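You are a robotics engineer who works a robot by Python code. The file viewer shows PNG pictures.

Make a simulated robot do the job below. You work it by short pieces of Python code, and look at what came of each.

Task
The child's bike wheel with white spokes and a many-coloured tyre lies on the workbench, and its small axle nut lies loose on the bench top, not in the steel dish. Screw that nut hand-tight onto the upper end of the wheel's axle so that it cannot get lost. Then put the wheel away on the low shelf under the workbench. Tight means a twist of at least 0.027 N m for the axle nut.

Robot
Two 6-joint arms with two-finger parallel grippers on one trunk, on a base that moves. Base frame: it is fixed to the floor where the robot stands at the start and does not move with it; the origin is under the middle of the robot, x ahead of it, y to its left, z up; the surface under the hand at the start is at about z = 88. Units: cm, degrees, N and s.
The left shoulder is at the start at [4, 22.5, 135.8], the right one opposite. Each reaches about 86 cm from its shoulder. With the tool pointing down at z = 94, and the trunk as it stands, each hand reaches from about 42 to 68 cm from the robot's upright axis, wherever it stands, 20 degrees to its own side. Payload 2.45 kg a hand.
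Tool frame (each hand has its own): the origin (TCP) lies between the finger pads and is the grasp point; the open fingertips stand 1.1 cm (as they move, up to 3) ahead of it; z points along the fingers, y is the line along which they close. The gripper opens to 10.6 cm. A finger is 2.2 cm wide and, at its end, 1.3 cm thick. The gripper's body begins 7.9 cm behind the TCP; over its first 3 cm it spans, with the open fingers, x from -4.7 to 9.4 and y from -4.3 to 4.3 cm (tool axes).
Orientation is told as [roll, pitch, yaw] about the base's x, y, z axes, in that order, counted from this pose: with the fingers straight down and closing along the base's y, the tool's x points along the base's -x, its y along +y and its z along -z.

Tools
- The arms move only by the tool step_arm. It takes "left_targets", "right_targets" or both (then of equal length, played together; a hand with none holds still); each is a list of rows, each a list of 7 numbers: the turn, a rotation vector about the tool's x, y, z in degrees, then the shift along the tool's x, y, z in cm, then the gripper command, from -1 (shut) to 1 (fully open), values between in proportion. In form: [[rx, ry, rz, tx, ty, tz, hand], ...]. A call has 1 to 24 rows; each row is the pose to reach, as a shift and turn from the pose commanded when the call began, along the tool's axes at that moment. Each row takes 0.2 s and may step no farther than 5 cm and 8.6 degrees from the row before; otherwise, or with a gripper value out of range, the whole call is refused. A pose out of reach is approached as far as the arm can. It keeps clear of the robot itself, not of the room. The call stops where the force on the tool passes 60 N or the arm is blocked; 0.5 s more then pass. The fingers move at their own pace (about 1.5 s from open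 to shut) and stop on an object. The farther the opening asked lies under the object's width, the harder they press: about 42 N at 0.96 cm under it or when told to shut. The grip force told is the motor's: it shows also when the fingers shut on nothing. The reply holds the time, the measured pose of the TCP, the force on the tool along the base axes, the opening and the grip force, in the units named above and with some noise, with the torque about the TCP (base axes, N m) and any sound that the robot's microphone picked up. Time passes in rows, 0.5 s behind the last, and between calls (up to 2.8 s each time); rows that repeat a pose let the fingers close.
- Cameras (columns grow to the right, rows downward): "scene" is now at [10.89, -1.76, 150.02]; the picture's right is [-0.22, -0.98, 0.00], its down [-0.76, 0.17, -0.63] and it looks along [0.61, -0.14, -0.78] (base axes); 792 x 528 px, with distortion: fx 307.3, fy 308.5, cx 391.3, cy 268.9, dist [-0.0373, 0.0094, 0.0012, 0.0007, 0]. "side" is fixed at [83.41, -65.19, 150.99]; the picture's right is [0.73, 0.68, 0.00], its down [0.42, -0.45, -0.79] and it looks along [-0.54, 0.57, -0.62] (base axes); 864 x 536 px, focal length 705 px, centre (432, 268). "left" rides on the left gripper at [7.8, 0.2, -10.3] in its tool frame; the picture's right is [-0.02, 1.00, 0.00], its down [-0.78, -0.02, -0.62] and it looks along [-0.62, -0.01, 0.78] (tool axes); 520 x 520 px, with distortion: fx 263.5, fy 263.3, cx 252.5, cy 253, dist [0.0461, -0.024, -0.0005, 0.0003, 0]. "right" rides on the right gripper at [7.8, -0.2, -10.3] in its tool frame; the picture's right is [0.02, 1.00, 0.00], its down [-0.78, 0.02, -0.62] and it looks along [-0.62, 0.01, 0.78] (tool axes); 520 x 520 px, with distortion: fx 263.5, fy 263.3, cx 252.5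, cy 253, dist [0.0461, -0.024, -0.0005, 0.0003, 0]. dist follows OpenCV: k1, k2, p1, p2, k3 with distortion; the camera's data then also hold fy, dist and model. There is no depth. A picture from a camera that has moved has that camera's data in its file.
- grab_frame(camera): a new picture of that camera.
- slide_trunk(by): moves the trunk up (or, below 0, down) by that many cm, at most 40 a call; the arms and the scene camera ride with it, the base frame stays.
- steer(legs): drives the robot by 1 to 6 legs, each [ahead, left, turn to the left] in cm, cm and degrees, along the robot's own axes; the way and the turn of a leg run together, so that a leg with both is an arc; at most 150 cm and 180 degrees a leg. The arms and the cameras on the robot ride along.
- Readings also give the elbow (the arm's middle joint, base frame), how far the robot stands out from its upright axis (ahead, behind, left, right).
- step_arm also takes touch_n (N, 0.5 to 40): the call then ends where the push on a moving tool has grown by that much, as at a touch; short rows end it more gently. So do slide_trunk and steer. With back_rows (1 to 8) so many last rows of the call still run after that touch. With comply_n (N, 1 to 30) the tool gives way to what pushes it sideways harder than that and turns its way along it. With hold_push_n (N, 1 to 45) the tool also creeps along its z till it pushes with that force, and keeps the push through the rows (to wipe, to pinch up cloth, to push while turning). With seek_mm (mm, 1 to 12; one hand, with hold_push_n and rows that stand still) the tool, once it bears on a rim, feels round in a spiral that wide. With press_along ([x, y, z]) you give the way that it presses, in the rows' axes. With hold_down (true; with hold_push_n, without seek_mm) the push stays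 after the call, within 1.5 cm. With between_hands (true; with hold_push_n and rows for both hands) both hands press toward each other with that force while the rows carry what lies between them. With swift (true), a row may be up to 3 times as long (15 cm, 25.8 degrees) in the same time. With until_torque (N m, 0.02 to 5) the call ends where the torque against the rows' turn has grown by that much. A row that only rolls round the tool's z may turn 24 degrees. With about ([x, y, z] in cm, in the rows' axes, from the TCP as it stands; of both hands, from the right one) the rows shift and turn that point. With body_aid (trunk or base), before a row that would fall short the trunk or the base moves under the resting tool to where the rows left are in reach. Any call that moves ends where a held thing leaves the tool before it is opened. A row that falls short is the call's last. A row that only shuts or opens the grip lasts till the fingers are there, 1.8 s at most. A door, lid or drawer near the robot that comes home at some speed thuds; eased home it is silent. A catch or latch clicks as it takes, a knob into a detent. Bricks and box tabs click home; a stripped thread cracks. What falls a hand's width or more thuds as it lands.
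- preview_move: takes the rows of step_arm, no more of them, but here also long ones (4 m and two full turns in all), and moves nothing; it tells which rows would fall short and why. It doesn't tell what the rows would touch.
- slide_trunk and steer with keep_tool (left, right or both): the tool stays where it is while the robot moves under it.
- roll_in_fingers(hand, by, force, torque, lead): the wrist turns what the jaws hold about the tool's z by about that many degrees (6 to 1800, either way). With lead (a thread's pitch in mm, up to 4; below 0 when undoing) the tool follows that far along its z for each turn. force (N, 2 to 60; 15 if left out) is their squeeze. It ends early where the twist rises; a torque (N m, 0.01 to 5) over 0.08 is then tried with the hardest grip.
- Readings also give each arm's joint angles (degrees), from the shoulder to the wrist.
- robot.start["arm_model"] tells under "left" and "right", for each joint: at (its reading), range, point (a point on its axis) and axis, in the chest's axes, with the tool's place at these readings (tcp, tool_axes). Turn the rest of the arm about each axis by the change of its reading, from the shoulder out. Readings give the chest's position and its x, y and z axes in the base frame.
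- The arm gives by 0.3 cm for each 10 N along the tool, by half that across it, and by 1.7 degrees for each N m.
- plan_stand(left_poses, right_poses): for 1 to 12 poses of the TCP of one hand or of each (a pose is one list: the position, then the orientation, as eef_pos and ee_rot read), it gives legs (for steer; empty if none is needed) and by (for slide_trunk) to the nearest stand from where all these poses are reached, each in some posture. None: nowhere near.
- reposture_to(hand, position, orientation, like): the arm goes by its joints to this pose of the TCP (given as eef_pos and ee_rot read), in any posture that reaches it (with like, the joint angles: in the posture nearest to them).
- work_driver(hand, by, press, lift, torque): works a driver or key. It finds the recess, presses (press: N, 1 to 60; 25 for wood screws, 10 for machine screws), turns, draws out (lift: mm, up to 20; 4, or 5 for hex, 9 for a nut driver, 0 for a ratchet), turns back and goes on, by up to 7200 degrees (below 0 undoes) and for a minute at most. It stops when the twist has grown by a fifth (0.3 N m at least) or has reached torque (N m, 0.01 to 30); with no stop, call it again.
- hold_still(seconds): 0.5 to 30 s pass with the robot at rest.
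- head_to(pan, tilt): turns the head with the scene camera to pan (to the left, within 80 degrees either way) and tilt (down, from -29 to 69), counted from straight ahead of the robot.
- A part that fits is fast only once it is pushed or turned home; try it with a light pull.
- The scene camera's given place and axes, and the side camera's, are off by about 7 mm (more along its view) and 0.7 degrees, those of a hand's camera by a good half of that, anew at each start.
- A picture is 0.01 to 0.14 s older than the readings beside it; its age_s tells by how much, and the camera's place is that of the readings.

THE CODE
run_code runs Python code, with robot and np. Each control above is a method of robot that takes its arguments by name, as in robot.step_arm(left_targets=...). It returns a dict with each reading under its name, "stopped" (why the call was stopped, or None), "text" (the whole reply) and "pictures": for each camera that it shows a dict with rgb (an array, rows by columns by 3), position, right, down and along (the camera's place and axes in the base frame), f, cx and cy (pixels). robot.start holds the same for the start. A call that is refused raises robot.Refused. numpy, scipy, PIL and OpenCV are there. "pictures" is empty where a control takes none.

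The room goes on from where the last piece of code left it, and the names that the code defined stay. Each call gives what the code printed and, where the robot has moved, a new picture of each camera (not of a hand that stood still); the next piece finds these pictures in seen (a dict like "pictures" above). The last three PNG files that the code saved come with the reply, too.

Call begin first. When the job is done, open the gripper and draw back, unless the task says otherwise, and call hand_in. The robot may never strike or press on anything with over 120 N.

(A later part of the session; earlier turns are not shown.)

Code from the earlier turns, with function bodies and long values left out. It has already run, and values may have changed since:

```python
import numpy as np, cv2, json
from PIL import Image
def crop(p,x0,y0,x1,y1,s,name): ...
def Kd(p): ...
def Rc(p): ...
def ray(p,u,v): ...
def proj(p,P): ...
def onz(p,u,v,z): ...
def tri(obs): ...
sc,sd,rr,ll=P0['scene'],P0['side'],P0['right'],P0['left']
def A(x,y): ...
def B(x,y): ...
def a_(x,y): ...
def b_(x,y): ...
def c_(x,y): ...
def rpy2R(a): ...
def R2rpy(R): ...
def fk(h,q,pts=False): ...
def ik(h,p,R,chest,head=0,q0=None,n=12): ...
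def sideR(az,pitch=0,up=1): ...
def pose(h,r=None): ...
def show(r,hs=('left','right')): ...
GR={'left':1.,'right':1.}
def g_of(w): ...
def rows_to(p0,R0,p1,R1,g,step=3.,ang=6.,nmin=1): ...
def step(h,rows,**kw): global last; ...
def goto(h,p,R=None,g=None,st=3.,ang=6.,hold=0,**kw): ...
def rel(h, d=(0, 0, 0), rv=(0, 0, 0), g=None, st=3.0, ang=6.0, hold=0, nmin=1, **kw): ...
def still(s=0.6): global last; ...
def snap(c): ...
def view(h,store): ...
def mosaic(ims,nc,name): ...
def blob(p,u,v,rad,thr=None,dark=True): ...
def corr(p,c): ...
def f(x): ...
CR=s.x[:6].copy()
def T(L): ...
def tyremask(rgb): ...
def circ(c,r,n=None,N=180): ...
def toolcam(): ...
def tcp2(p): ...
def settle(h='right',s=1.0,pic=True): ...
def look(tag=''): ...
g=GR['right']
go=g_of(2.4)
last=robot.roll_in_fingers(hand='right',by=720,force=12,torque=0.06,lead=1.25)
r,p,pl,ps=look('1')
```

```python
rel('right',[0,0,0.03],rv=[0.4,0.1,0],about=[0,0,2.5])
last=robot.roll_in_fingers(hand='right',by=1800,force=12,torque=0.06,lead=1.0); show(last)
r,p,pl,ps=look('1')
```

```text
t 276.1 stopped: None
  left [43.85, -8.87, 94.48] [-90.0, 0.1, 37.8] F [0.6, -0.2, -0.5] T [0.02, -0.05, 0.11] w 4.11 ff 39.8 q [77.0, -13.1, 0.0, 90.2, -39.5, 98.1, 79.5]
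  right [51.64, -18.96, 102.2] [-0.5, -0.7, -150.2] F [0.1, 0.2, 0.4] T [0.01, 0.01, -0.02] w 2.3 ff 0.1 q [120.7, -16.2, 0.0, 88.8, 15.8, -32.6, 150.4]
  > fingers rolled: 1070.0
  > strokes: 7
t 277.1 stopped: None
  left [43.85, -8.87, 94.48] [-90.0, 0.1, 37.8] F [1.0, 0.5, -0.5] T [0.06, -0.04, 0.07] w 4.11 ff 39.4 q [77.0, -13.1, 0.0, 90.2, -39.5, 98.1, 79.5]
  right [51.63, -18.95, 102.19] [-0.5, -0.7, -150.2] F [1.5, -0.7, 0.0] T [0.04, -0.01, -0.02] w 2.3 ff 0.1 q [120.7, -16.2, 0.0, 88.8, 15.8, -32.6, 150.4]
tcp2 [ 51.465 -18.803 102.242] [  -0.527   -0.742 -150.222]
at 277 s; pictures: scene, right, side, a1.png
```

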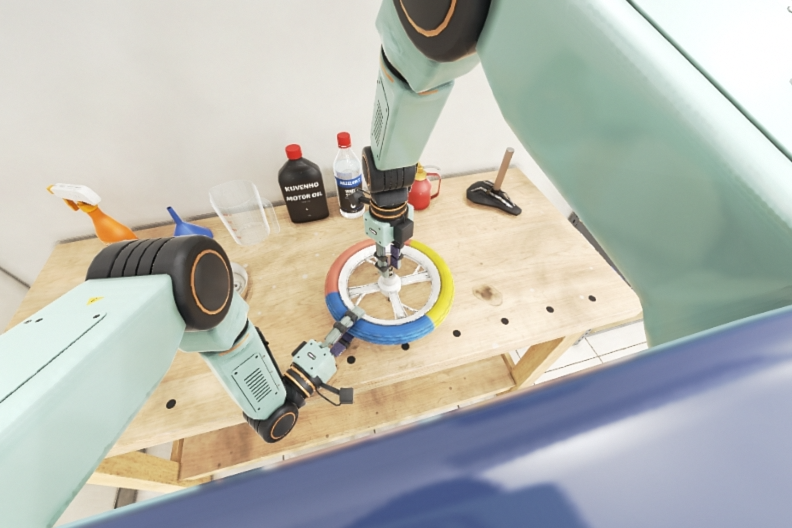

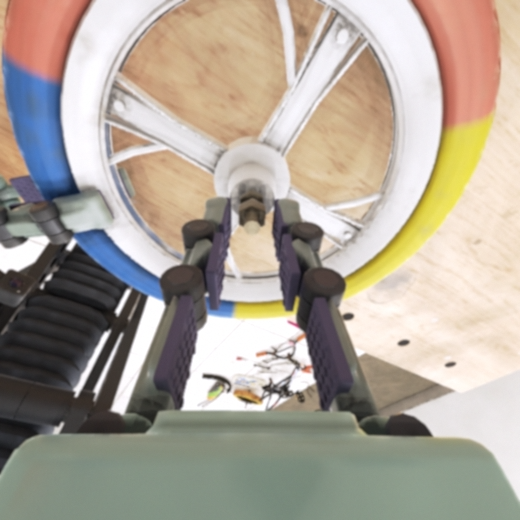

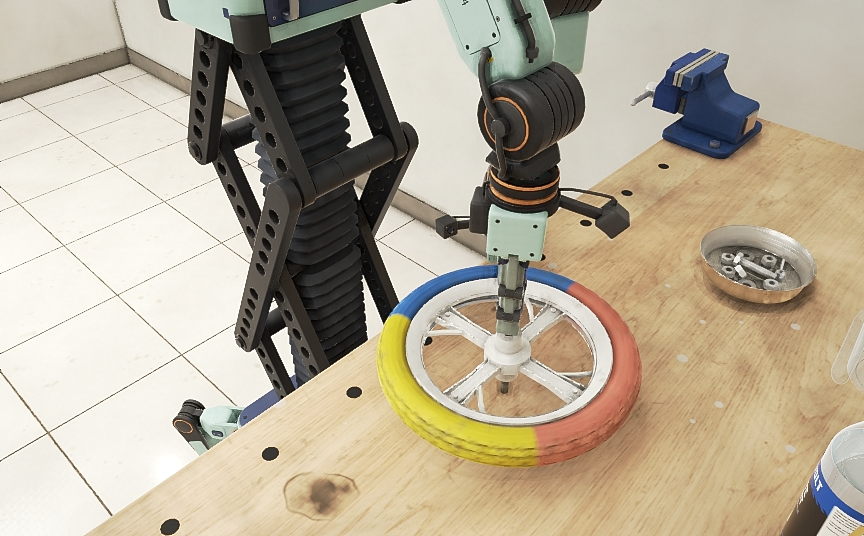

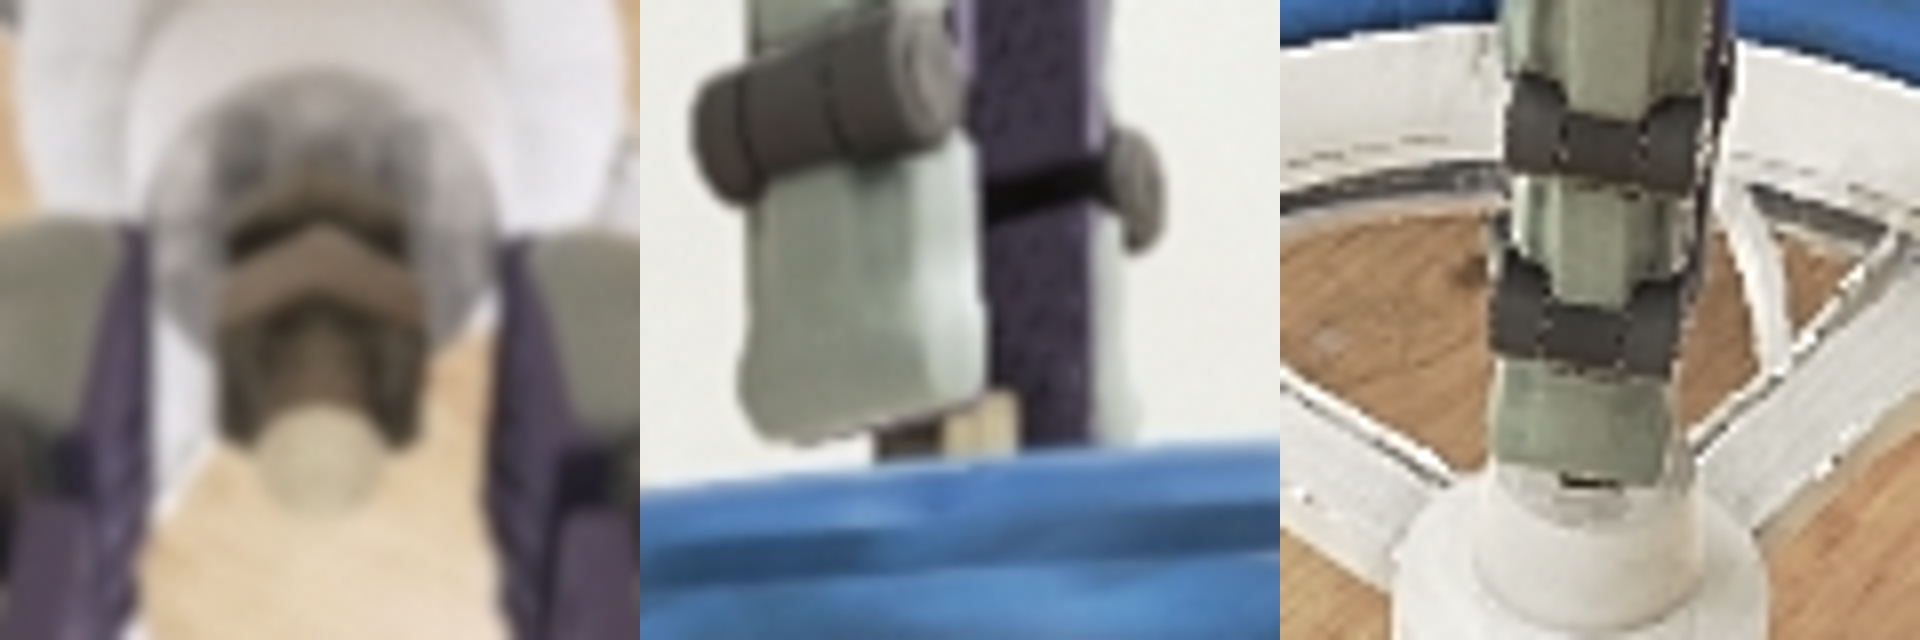

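```python
g=GR['right']=g_of(2.3)
r=rel('right',[0,0,3.0],st=1); show(r,['right'])
r,p,pl,ps=look('0')
a=np.array(Image.fromarray(ps['rgb'][300:360,480:540]).resize((840,840),Image.BICUBIC)); b=np.array(Image.fromarray(sd['rgb'][300:360,480:540]).resize((840,840),Image.BICUBIC)); mosaic([a,b],2,'b.png')
```

```text
t 278.3 stopped: None
  right [51.58, -19.03, 105.27] [-0.5, -0.7, -150.2] F [0.2, 0.0, -0.4] T [0.01, 0.0, -0.03] w 2.3 ff 0.0 q [125.2, -16.7, 0.0, 90.9, 17.2, -35.1, 149.4]
  > right joints allow a turn about the tool's z of: [20.0, -320.0]
t 279.3 stopped: None
  left [43.85, -8.87, 94.48] [-90.0, 0.1, 37.8] F [1.4, 0.3, 0.5] T [0.02, -0.03, 0.13] w 4.11 ff 39.7 q [77.0, -13.1, 0.0, 90.2, -39.5, 98.1, 79.5]
  right [51.6, -19.04, 105.29] [-0.5, -0.7, -150.2] F [-0.3, -0.9, -0.2] T [-0.03, 0.0, 0.01] w 2.3 ff 0.0 q [125.2, -16.7, 0.0, 90.8, 17.1, -35.2, 149.4]
tcp2 [ 51.477 -18.938 105.176] [  -0.434   -0.629 -150.138]
at 279 s; pictures: scene, right, side, a0.png, b.png
```

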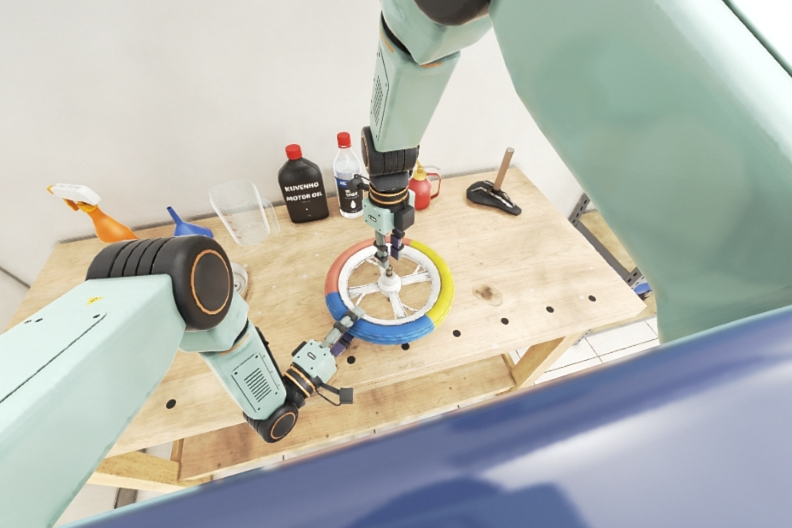

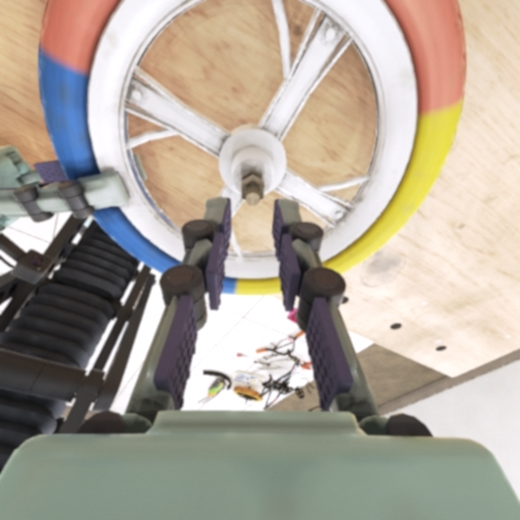

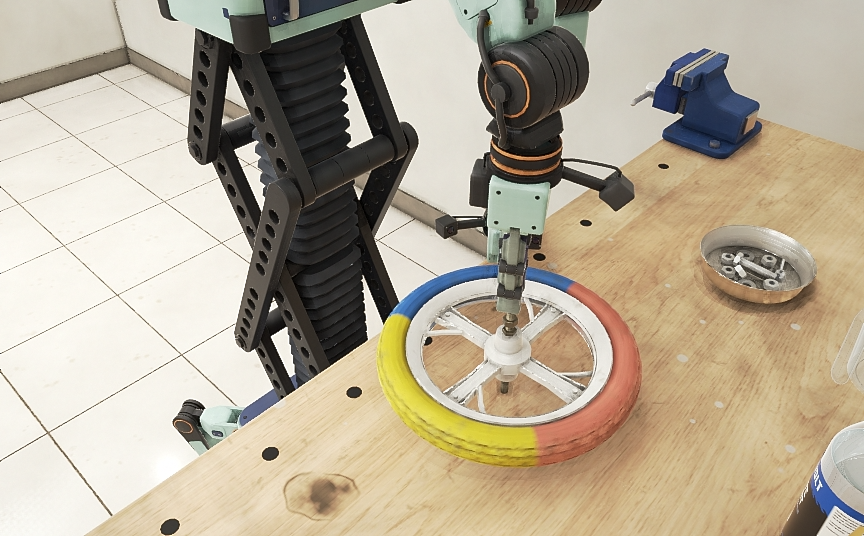

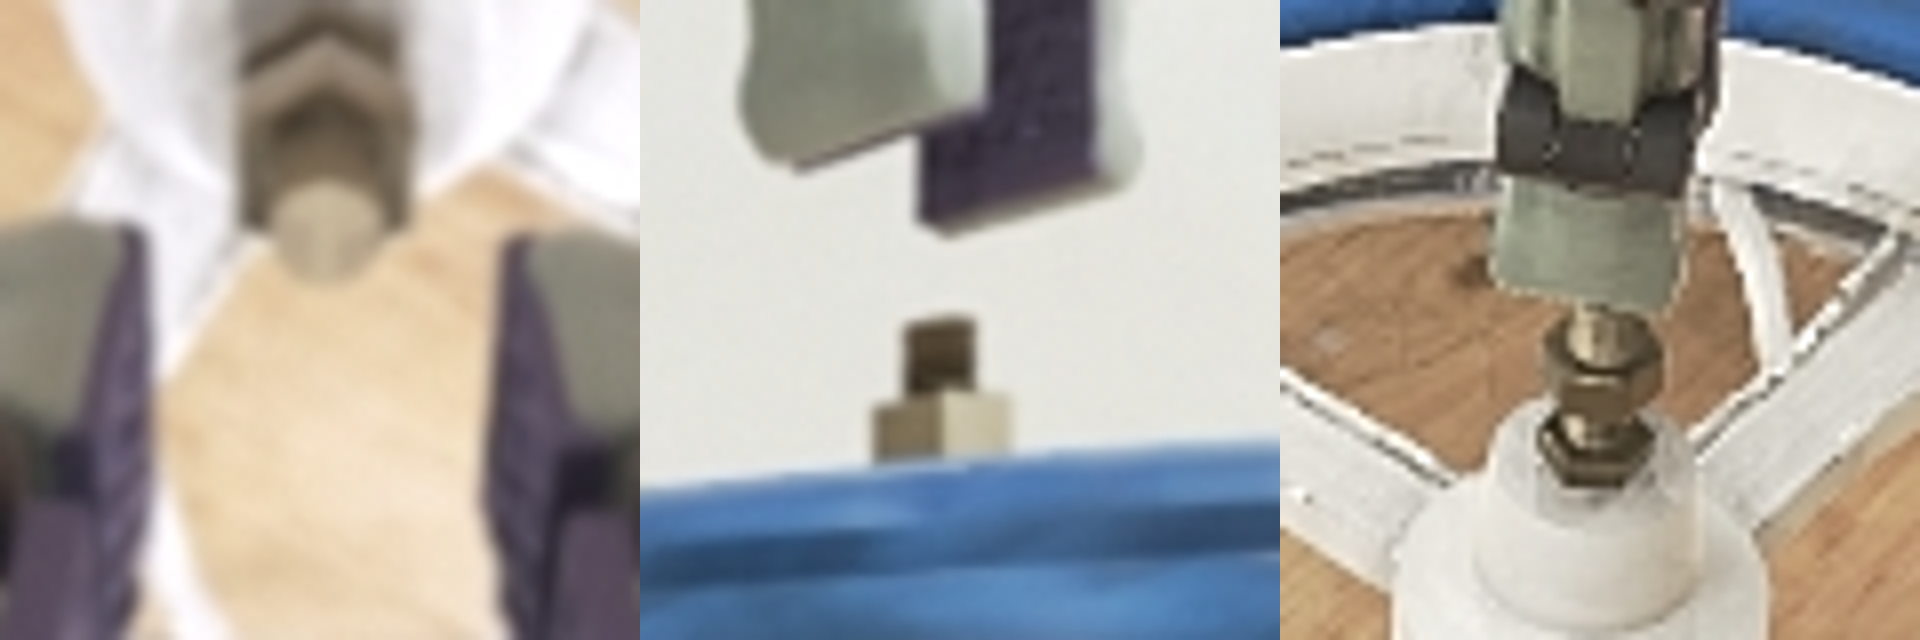

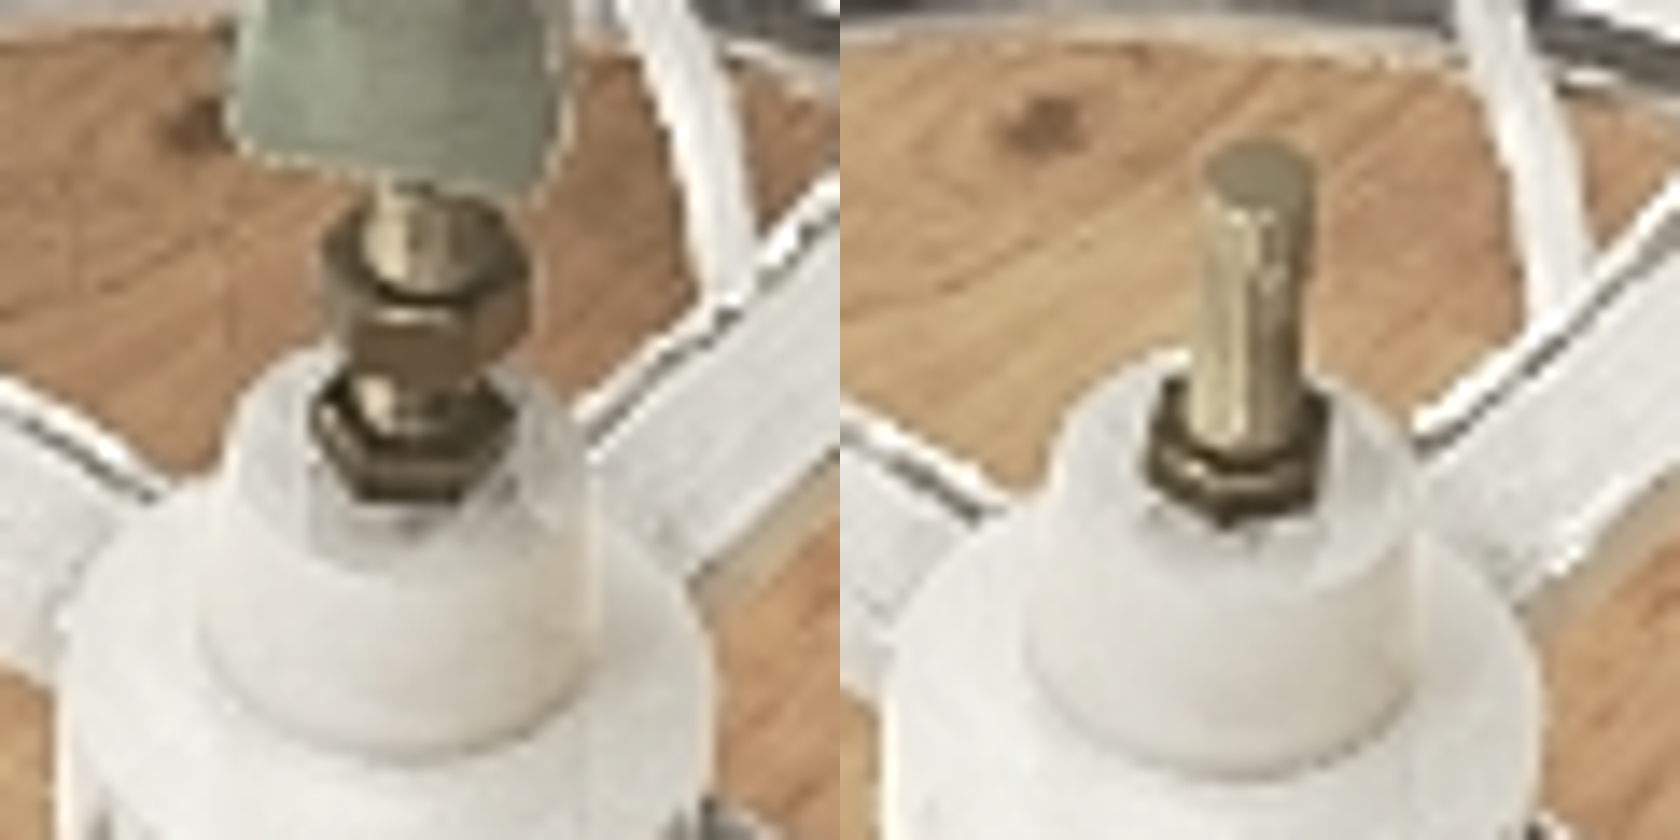

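```python
for yaw in (-60,29.8):
    r=goto('right',[51.6,-18.9,105.2],rpy2R([0,0,yaw]),ang=8)
r=goto('right',[51.6,-18.9,104.2],rpy2R([0,0,29.8]),st=1,hold=1)
r,p,pl,ps=look('0')
```

```text
t 286.9 stopped: None
  left [43.85, -8.88, 94.48] [-90.0, 0.1, 37.8] F [0.8, 0.5, 0.2] T [0.02, -0.01, 0.11] w 4.11 ff 39.6 q [77.0, -13.0, 0.0, 90.2, -39.6, 98.1, 79.5]
  right [51.56, -18.93, 104.27] [-0.2, 0.0, 29.5] F [-0.4, 0.4, 0.1] T [-0.02, 0.01, 0.03] w 2.3 ff 0.0 q [124.2, -16.8, 0.0, 91.2, 17.2, -32.9, -30.4]
tcp2 [ 51.456 -18.944 104.328] [-0.202  0.014 29.517]
at 287 s; pictures: scene, right, side, a0.png
```

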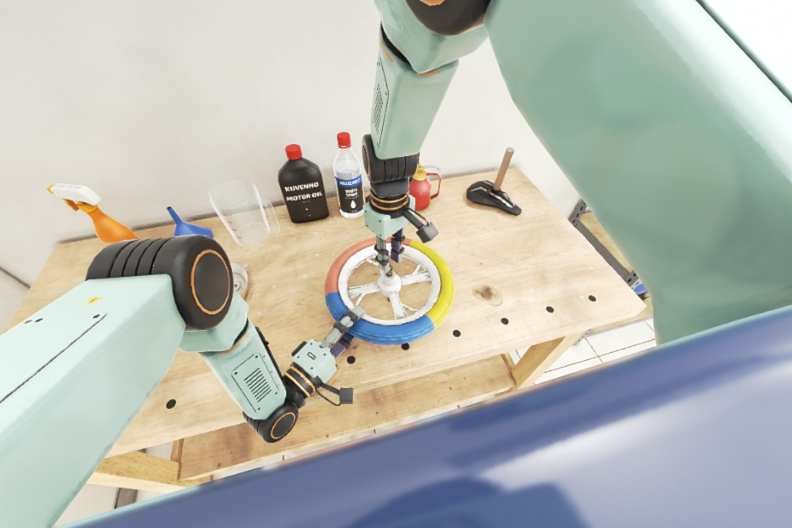

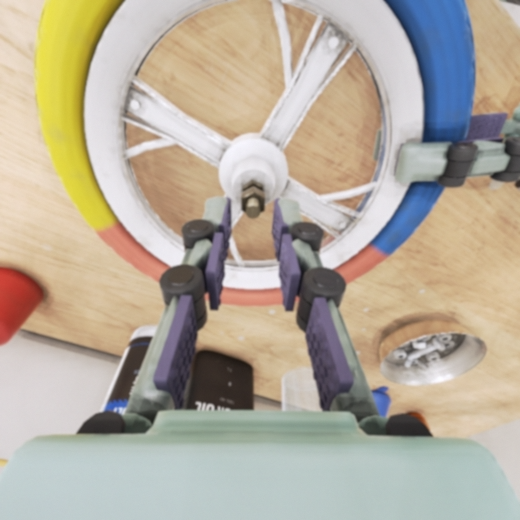

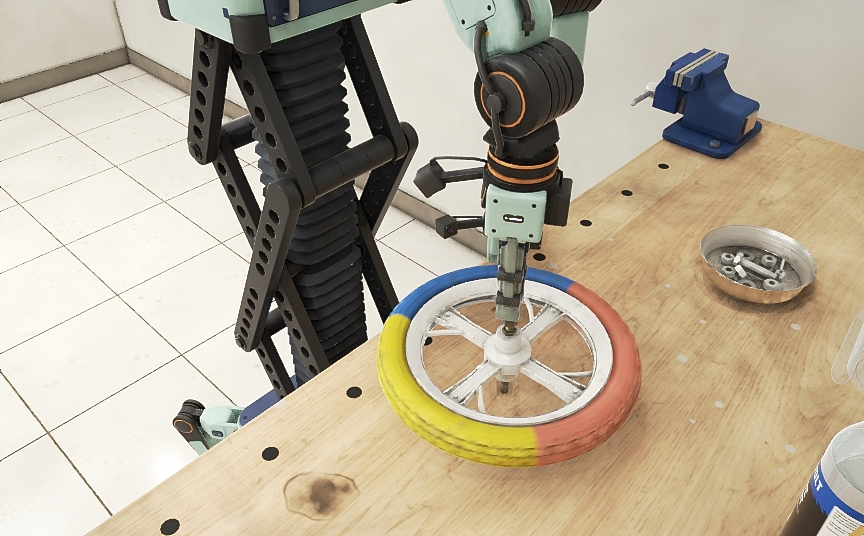

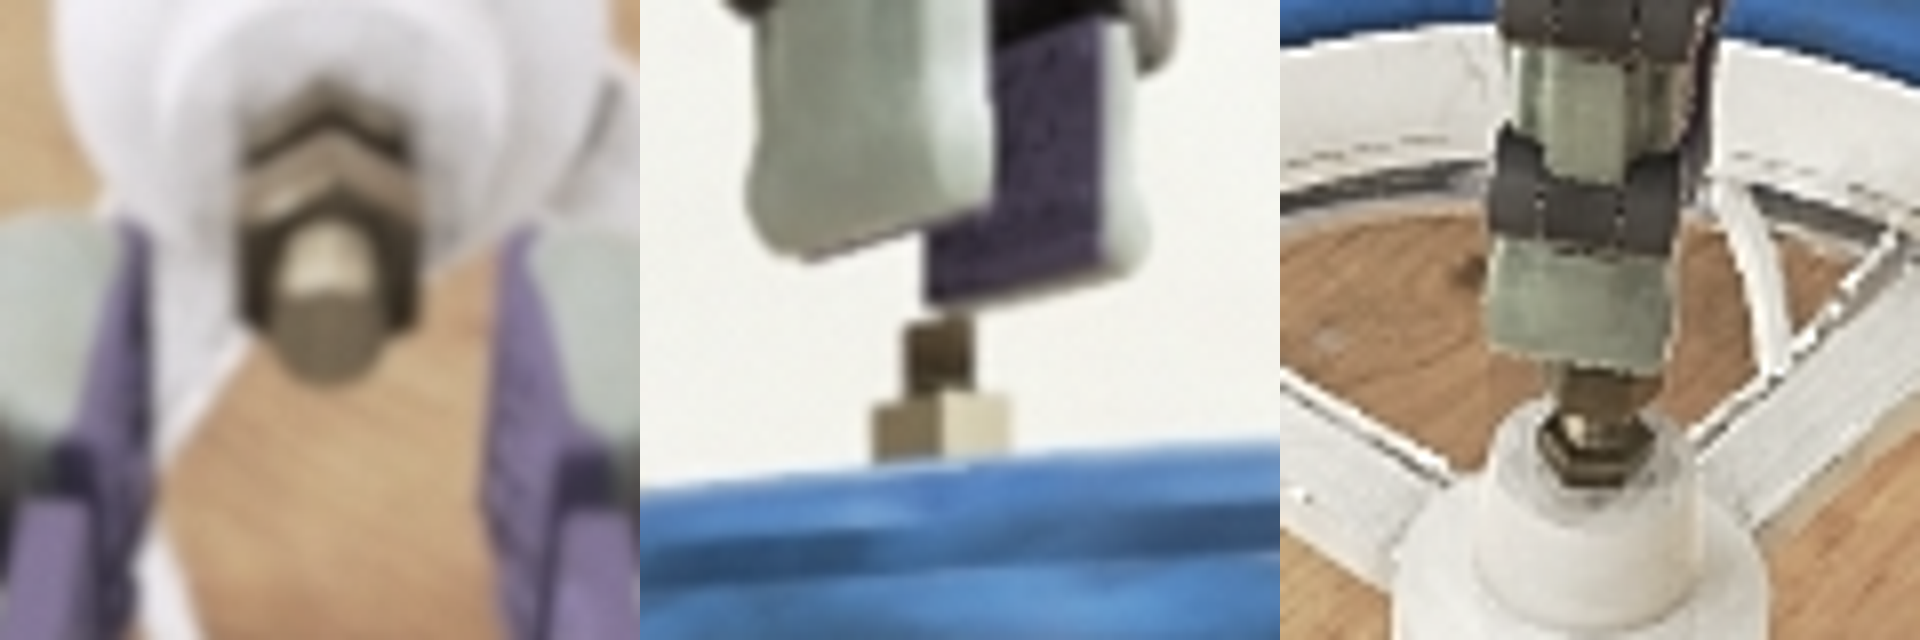

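```python
pc=corr(p,CR); t2,R2=tcp2(p); o=R2.T@(onz(pc,211.5+329/8,169.5+335/8,100.86)-t2); print(o)
step('right',[[0,0,0,o[0],o[1],z,g] for z in (0.6,1.2,1.8,2.35,2.35)])
def meanT(n=20,h='right'):
    Ts=[];Fs=[];TL=[]
    for i in range(n):
        r=still(0.5); Ts.append(r[h+'_ft_torque']); Fs.append(r[h+'_wrist_force']); TL.append(r['left_ft_torque'])
    print('T',np.mean(Ts,0).round(3),'+-',(np.std(Ts,0)/np.sqrt(n)).round(3),'F',np.mean(Fs,0).round(2),'TL',np.mean(TL,0).round(3)); return np.mean(Ts,0)
T0=meanT(20)
step('right',[[0,0,0,0,0,0,g_of(w)] for w in (1.9,1.5,1.15,0.8,0.3,0.3,0.3)]); g=GR['right']
r,p,pl,ps=look('0'); T1=meanT(12)
r=step('right',[[0,0,3*i,0,0,0,g] for i in range(1,11)],until_torque=0.1); show(r,['right'])
T2=meanT(20); r,p,pl,ps=look('1')
```

```text
[-0.185  0.074  3.468]
T [-0.004  0.007 -0.004] +- [0.004 0.004 0.005] F [0.08 0.14 0.02] TL [ 0.015 -0.021  0.068]
t 301.6 stopped: None
  left [43.86, -8.9, 94.51] [-90.0, -0.4, 37.5] F [1.1, -1.2, 1.0] T [0.19, -0.14, -0.04] w 4.11 ff 39.2 q [77.1, -13.1, 0.0, 90.3, -39.7, 97.9, 79.3]
  right [51.77, -18.79, 101.78] [0.0, -0.2, 29.6] F [-1.9, 3.3, -0.1] T [0.11, 0.1, 0.02] w 1.52 ff 41.6 q [120.5, -16.2, 0.0, 89.5, 16.4, -30.7, -30.0]
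tcp2 [ 51.691 -18.819 101.824] [-0.013 -0.239 29.623]
T [0.043 0.122 0.021] +- [0.008 0.008 0.006] F [-1.08  3.05  0.11] TL [ 0.162 -0.106  0.001]
t 310.7 stopped: None
  right [51.79, -18.74, 101.78] [-0.3, 0.0, -0.1] F [0.4, 0.1, -1.2] T [0.06, 0.11, 0.02] w 1.52 ff 41.6 q [120.4, -16.6, 0.0, 89.3, 15.8, -31.1, 0.6]
  > right joints allow a turn about the tool's z of: [170.0, -170.0]
T [-0.018  0.04   0.006] +- [0.007 0.006 0.005] F [-0.65  0.5  -2.94] TL [ 0.036 -0.04   0.041]
t 321.9 stopped: None
  left [43.87, -8.88, 94.48] [-89.9, 0.0, 37.7] F [1.0, 0.2, 0.9] T [0.03, -0.01, 0.06] w 4.11 ff 40.0 q [77.1, -13.0, 0.0, 90.3, -39.6, 98.1, 79.6]
  right [51.8, -18.74, 101.78] [-0.3, -0.1, -0.1] F [-1.0, 0.4, -2.9] T [-0.06, -0.03, 0.0] w 1.46 ff 42.1 q [120.5, -16.8, 0.0, 89.4, 15.7, -30.8, 0.8]
tcp2 [ 51.702 -18.843 101.84 ] [-0.409 -0.293 -0.097]
at 322 s; pictures: scene, right, side, a0.png, a1.png
```

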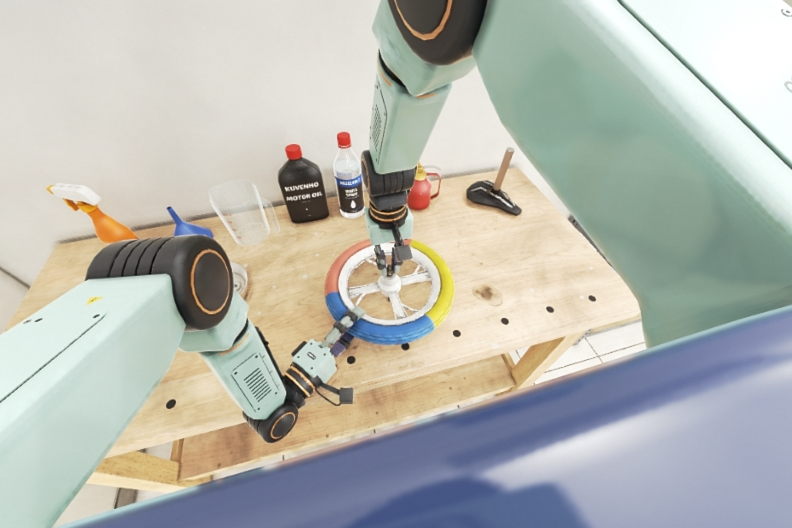

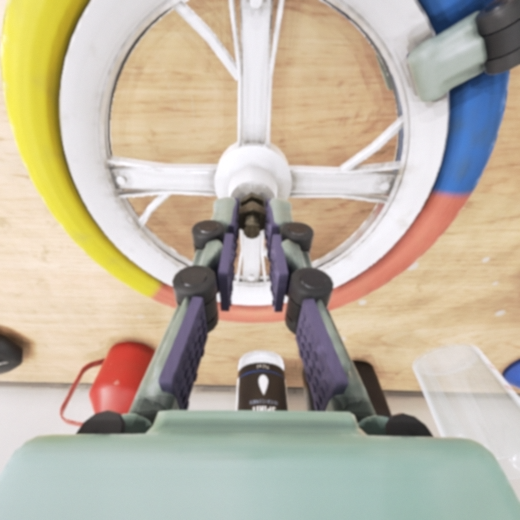

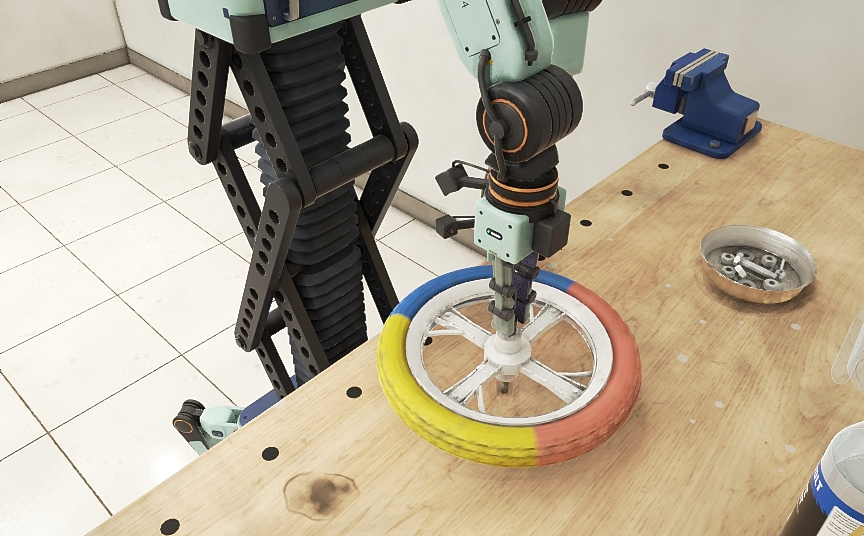

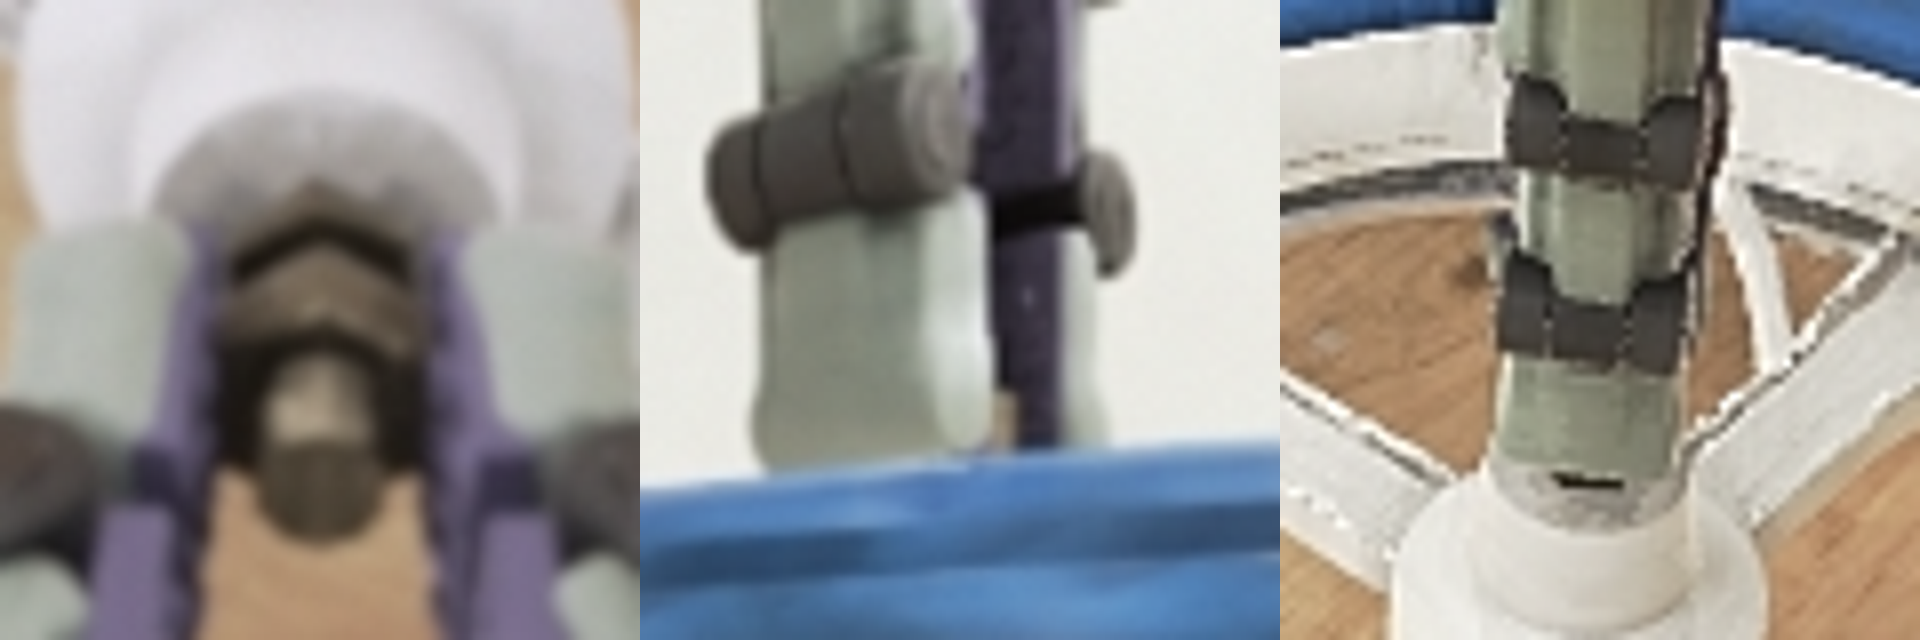

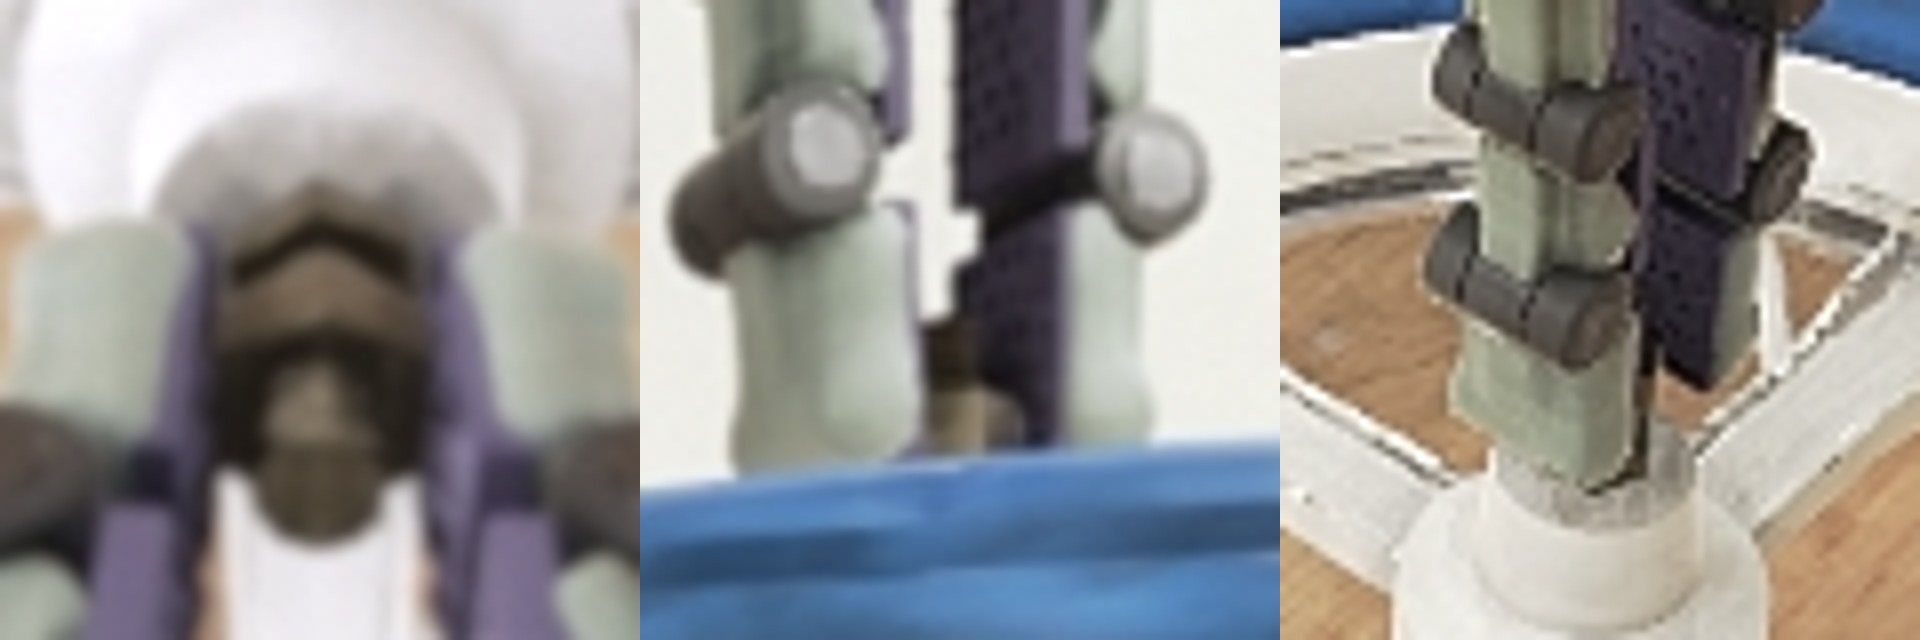

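```python
r=step('right',[[0,0,0,0,0,0,g]]*10,hold_push_n=20); show(r,['right'])
T1=meanT(12); r,p,pl,ps=look('0')
r=step('right',[[0,0,2*i,0,0,0,g] for i in range(1,16)],hold_push_n=20,until_torque=0.15); show(r,['right'])
T2=meanT(20); r,p,pl,ps=look('1')
```

```text
t 324.1 stopped: None
  right [51.8, -18.83, 101.65] [-0.1, -0.5, -0.1] F [-2.7, -0.4, 21.0] T [0.01, 0.07, 0.06] w 1.46 ff 41.7 q [120.0, -16.4, 0.0, 88.7, 15.6, -30.8, 0.7]
  > right joints allow a turn about the tool's z of: [170.0, -170.0]
T [0.011 0.103 0.002] +- [0.006 0.006 0.007] F [-3.76 -0.68 19.87] TL [-0.105  0.227  0.182]
t 331.2 stopped: None
  left [43.74, -9.07, 94.47] [-89.9, 0.3, 37.9] F [3.1, -1.8, 0.3] T [-0.09, 0.2, 0.17] w 4.11 ff 40.0 q [77.0, -13.2, 0.0, 90.1, -39.2, 98.0, 80.1]
  right [51.81, -18.82, 101.62] [-0.1, -0.5, -0.1] F [-2.9, -0.5, 19.2] T [-0.01, 0.08, -0.03] w 1.46 ff 41.7 q [120.0, -16.4, 0.0, 88.7, 15.6, -30.8, 0.7]
tcp2 [ 51.87  -18.789 101.659] [-0.178 -0.501 -0.079]
t 335.9 stopped: None
  right [51.83, -18.78, 101.55] [0.4, -0.7, -29.8] F [-2.1, 1.0, 19.5] T [-0.02, 0.03, 0.1] w 1.51 ff 41.7 q [119.9, -16.4, 0.0, 88.9, 16.2, -30.3, 29.7]
  > right joints allow a turn about the tool's z of: [140.0, -200.0]
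T [0.04  0.048 0.101] +- [0.006 0.005 0.006] F [-1.69  1.4  17.74] TL [0.071 0.039 0.138]
t 347.1 stopped: None
  left [43.71, -9.04, 94.33] [-89.9, 0.0, 37.7] F [2.9, -1.8, 1.2] T [0.07, 0.01, 0.11] w 4.11 ff 39.5 q [77.1, -13.2, 0.0, 90.2, -39.4, 98.0, 79.7]
  right [51.83, -18.71, 101.49] [0.2, -0.6, -30.2] F [-0.7, 1.0, 16.4] T [0.03, 0.02, 0.11] w 1.48 ff 42.4 q [119.7, -16.5, 0.0, 88.6, 15.6, -30.4, 30.7]
tcp2 [ 51.892 -18.767 101.565] [  0.257  -0.605 -30.237]
at 347 s; pictures: scene, right, side, a0.png, a1.png
```

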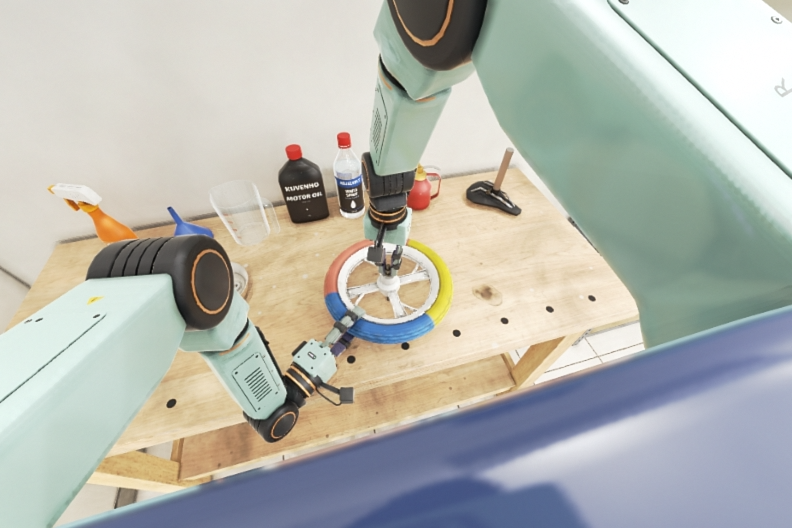

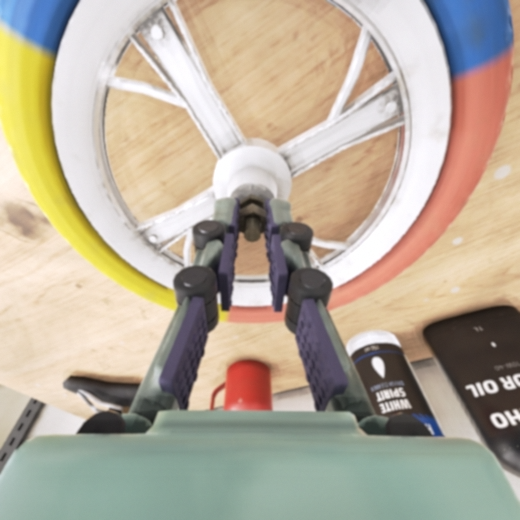

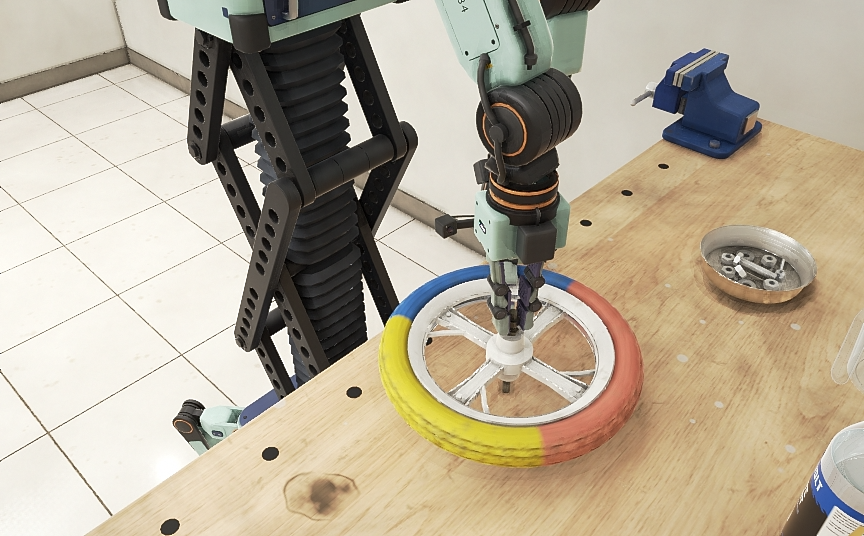

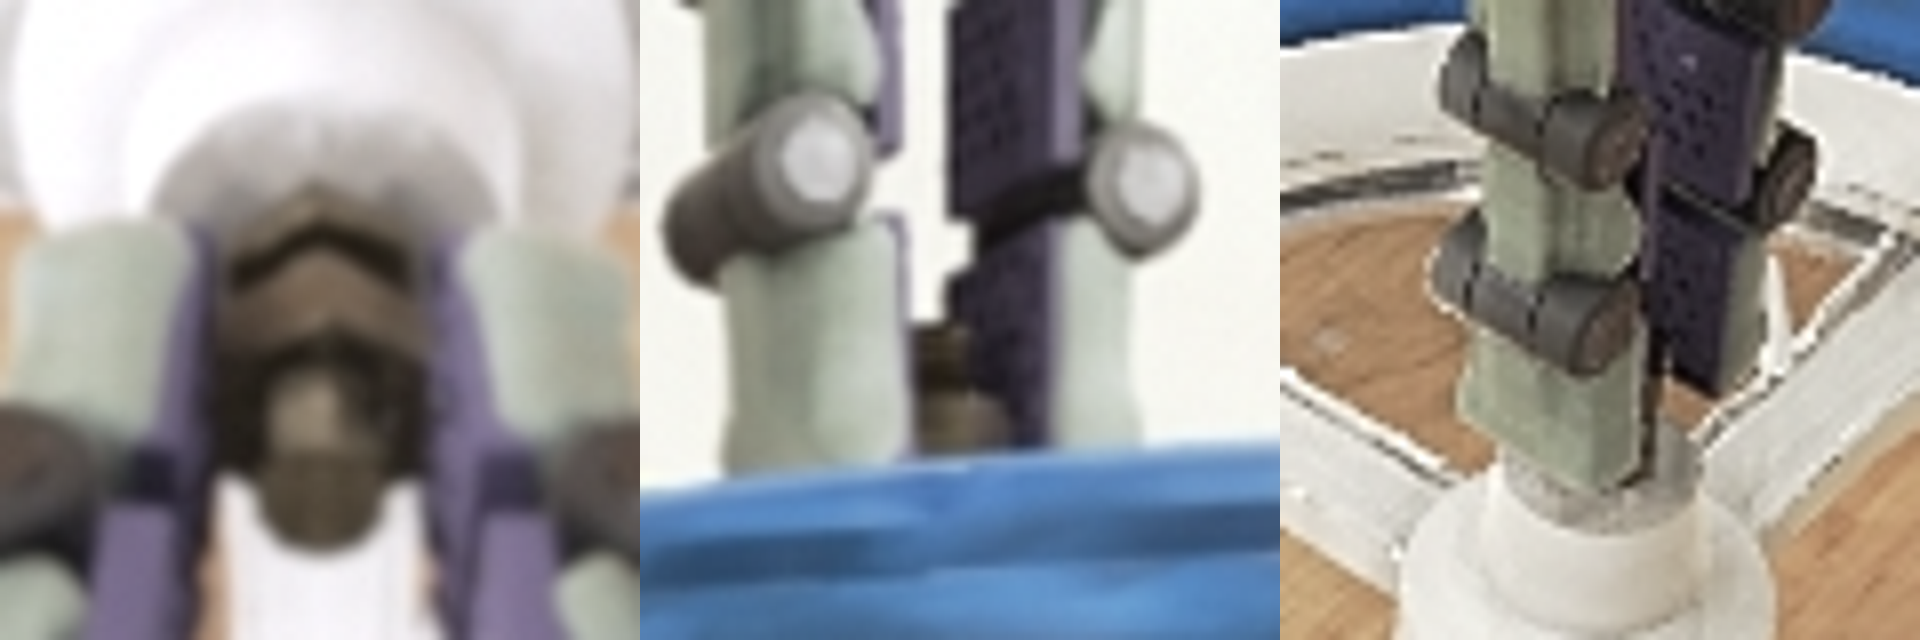

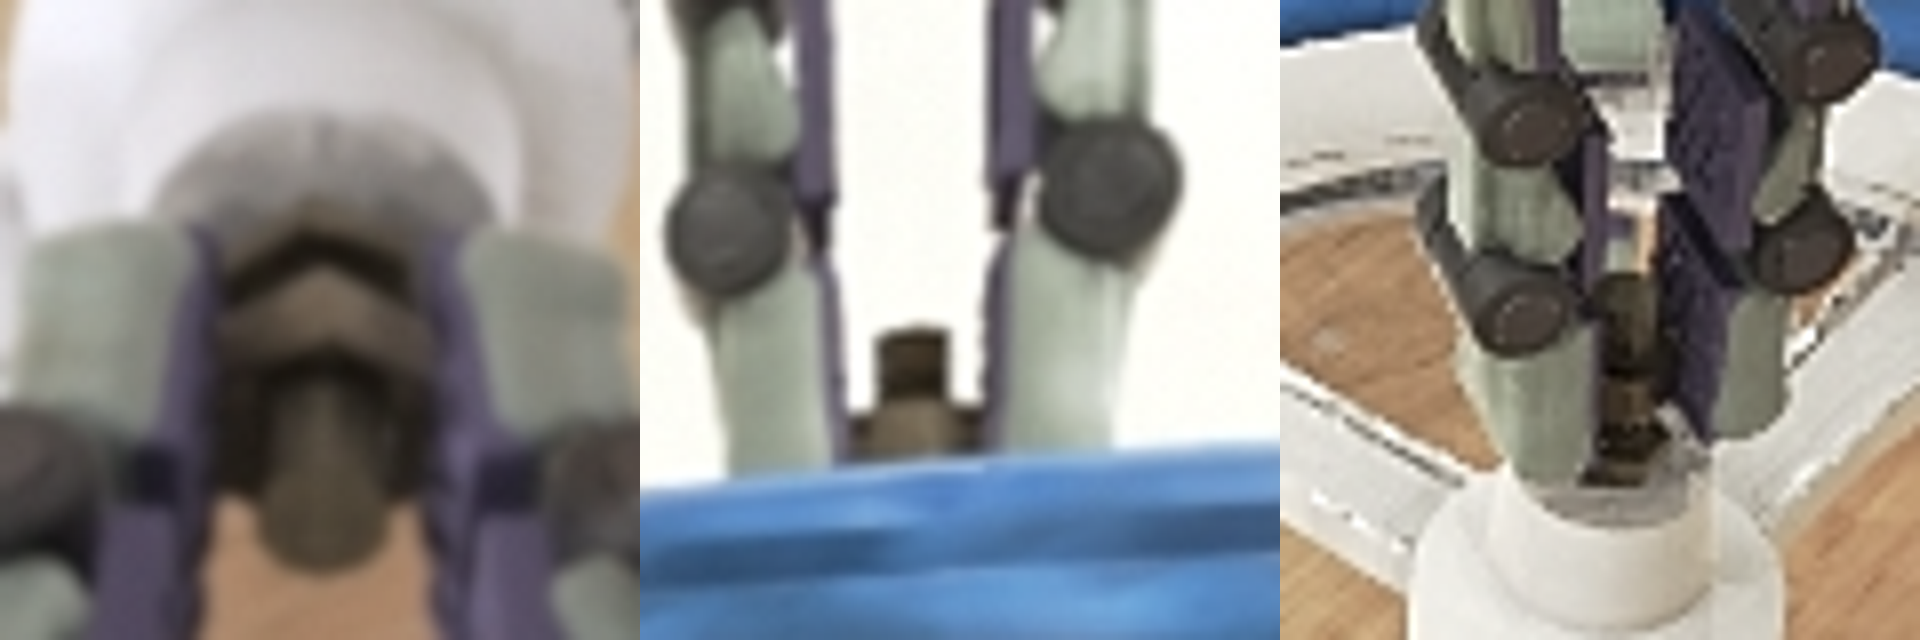

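```python
r=step('right',[[0,0,0,0,0,-0.1*i,g] for i in range(1,6)]); show(r,['right'])
r=still(0.6); print(r['right_wrist_force'])
step('right',[[0,0,0,0,0,0,g_of(w)] for w in (1.2,1.8,2.6,3.2,3.2)]); g=GR['right']
r=rel('right',[0,0,2.8],st=0.7); show(r,['right'])
r,p,pl,ps=look('0')
r=rel('right',[0,0,4],st=1.5)
r,p2,pl2,ps2=look('1')
a=np.array(Image.fromarray(ps2['rgb'][300:360,480:540]).resize((840,840),Image.BICUBIC)); b=np.array(Image.fromarray(p['rgb'][170:230,222:282]).resize((840,840),Image.BICUBIC)); mosaic([a,b],2,'b.png')
```

```text
t 348.2 stopped: None
  right [51.81, -18.71, 101.49] [0.2, -0.6, -30.2] F [-0.2, 1.7, 6.9] T [0.07, -0.04, 0.06] w 1.48 ff 41.6 q [119.8, -16.6, 0.0, 88.9, 15.8, -30.3, 30.6]
  > right joints allow a turn about the tool's z of: [140.0, -200.0]
[0.4, 1.9, 6.0]
t 352.4 stopped: None
  right [51.53, -18.8, 103.85] [0.1, -0.1, -30.2] F [-0.8, 0.4, -1.0] T [-0.01, -0.02, 0.02] w 3.15 ff 0.1 q [123.5, -16.8, 0.0, 90.9, 17.3, -32.6, 29.2]
  > right joints allow a turn about the tool's z of: [140.0, -200.0]
t 353.4 stopped: None
  left [43.74, -9.0, 94.29] [-90.1, 0.0, 37.7] F [-0.7, 0.7, 0.3] T [0.02, 0.01, 0.01] w 4.11 ff 39.9 q [77.0, -13.0, 0.0, 90.2, -39.7, 98.1, 79.6]
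  right [51.56, -18.82, 103.87] [0.1, -0.1, -30.2] F [0.0, -0.4, -0.7] T [-0.03, 0.01, -0.02] w 3.15 ff 0.1 q [123.5, -16.8, 0.0, 90.8, 17.3, -32.6, 29.2]
tcp2 [ 51.633 -18.851 103.759] [  0.061   0.015 -30.15 ]
t 355.5 stopped: None
  left [43.74, -9.0, 94.29] [-90.1, 0.0, 37.7] F [-0.2, 0.6, 0.1] T [-0.02, -0.04, 0.03] w 4.11 ff 39.8 q [77.0, -13.0, 0.0, 90.2, -39.7, 98.1, 79.6]
  right [51.65, -18.74, 107.92] [0.1, -0.1, -30.2] F [0.0, -0.5, -0.4] T [-0.03, 0.0, 0.0] w 3.15 ff 0.1 q [129.3, -17.4, 0.0, 92.6, 18.6, -36.7, 28.4]
tcp2 [ 51.637 -18.713 107.892] [  0.126  -0.078 -30.1  ]
at 356 s; pictures: scene, right, side, a0.png, a1.png, b.png
```

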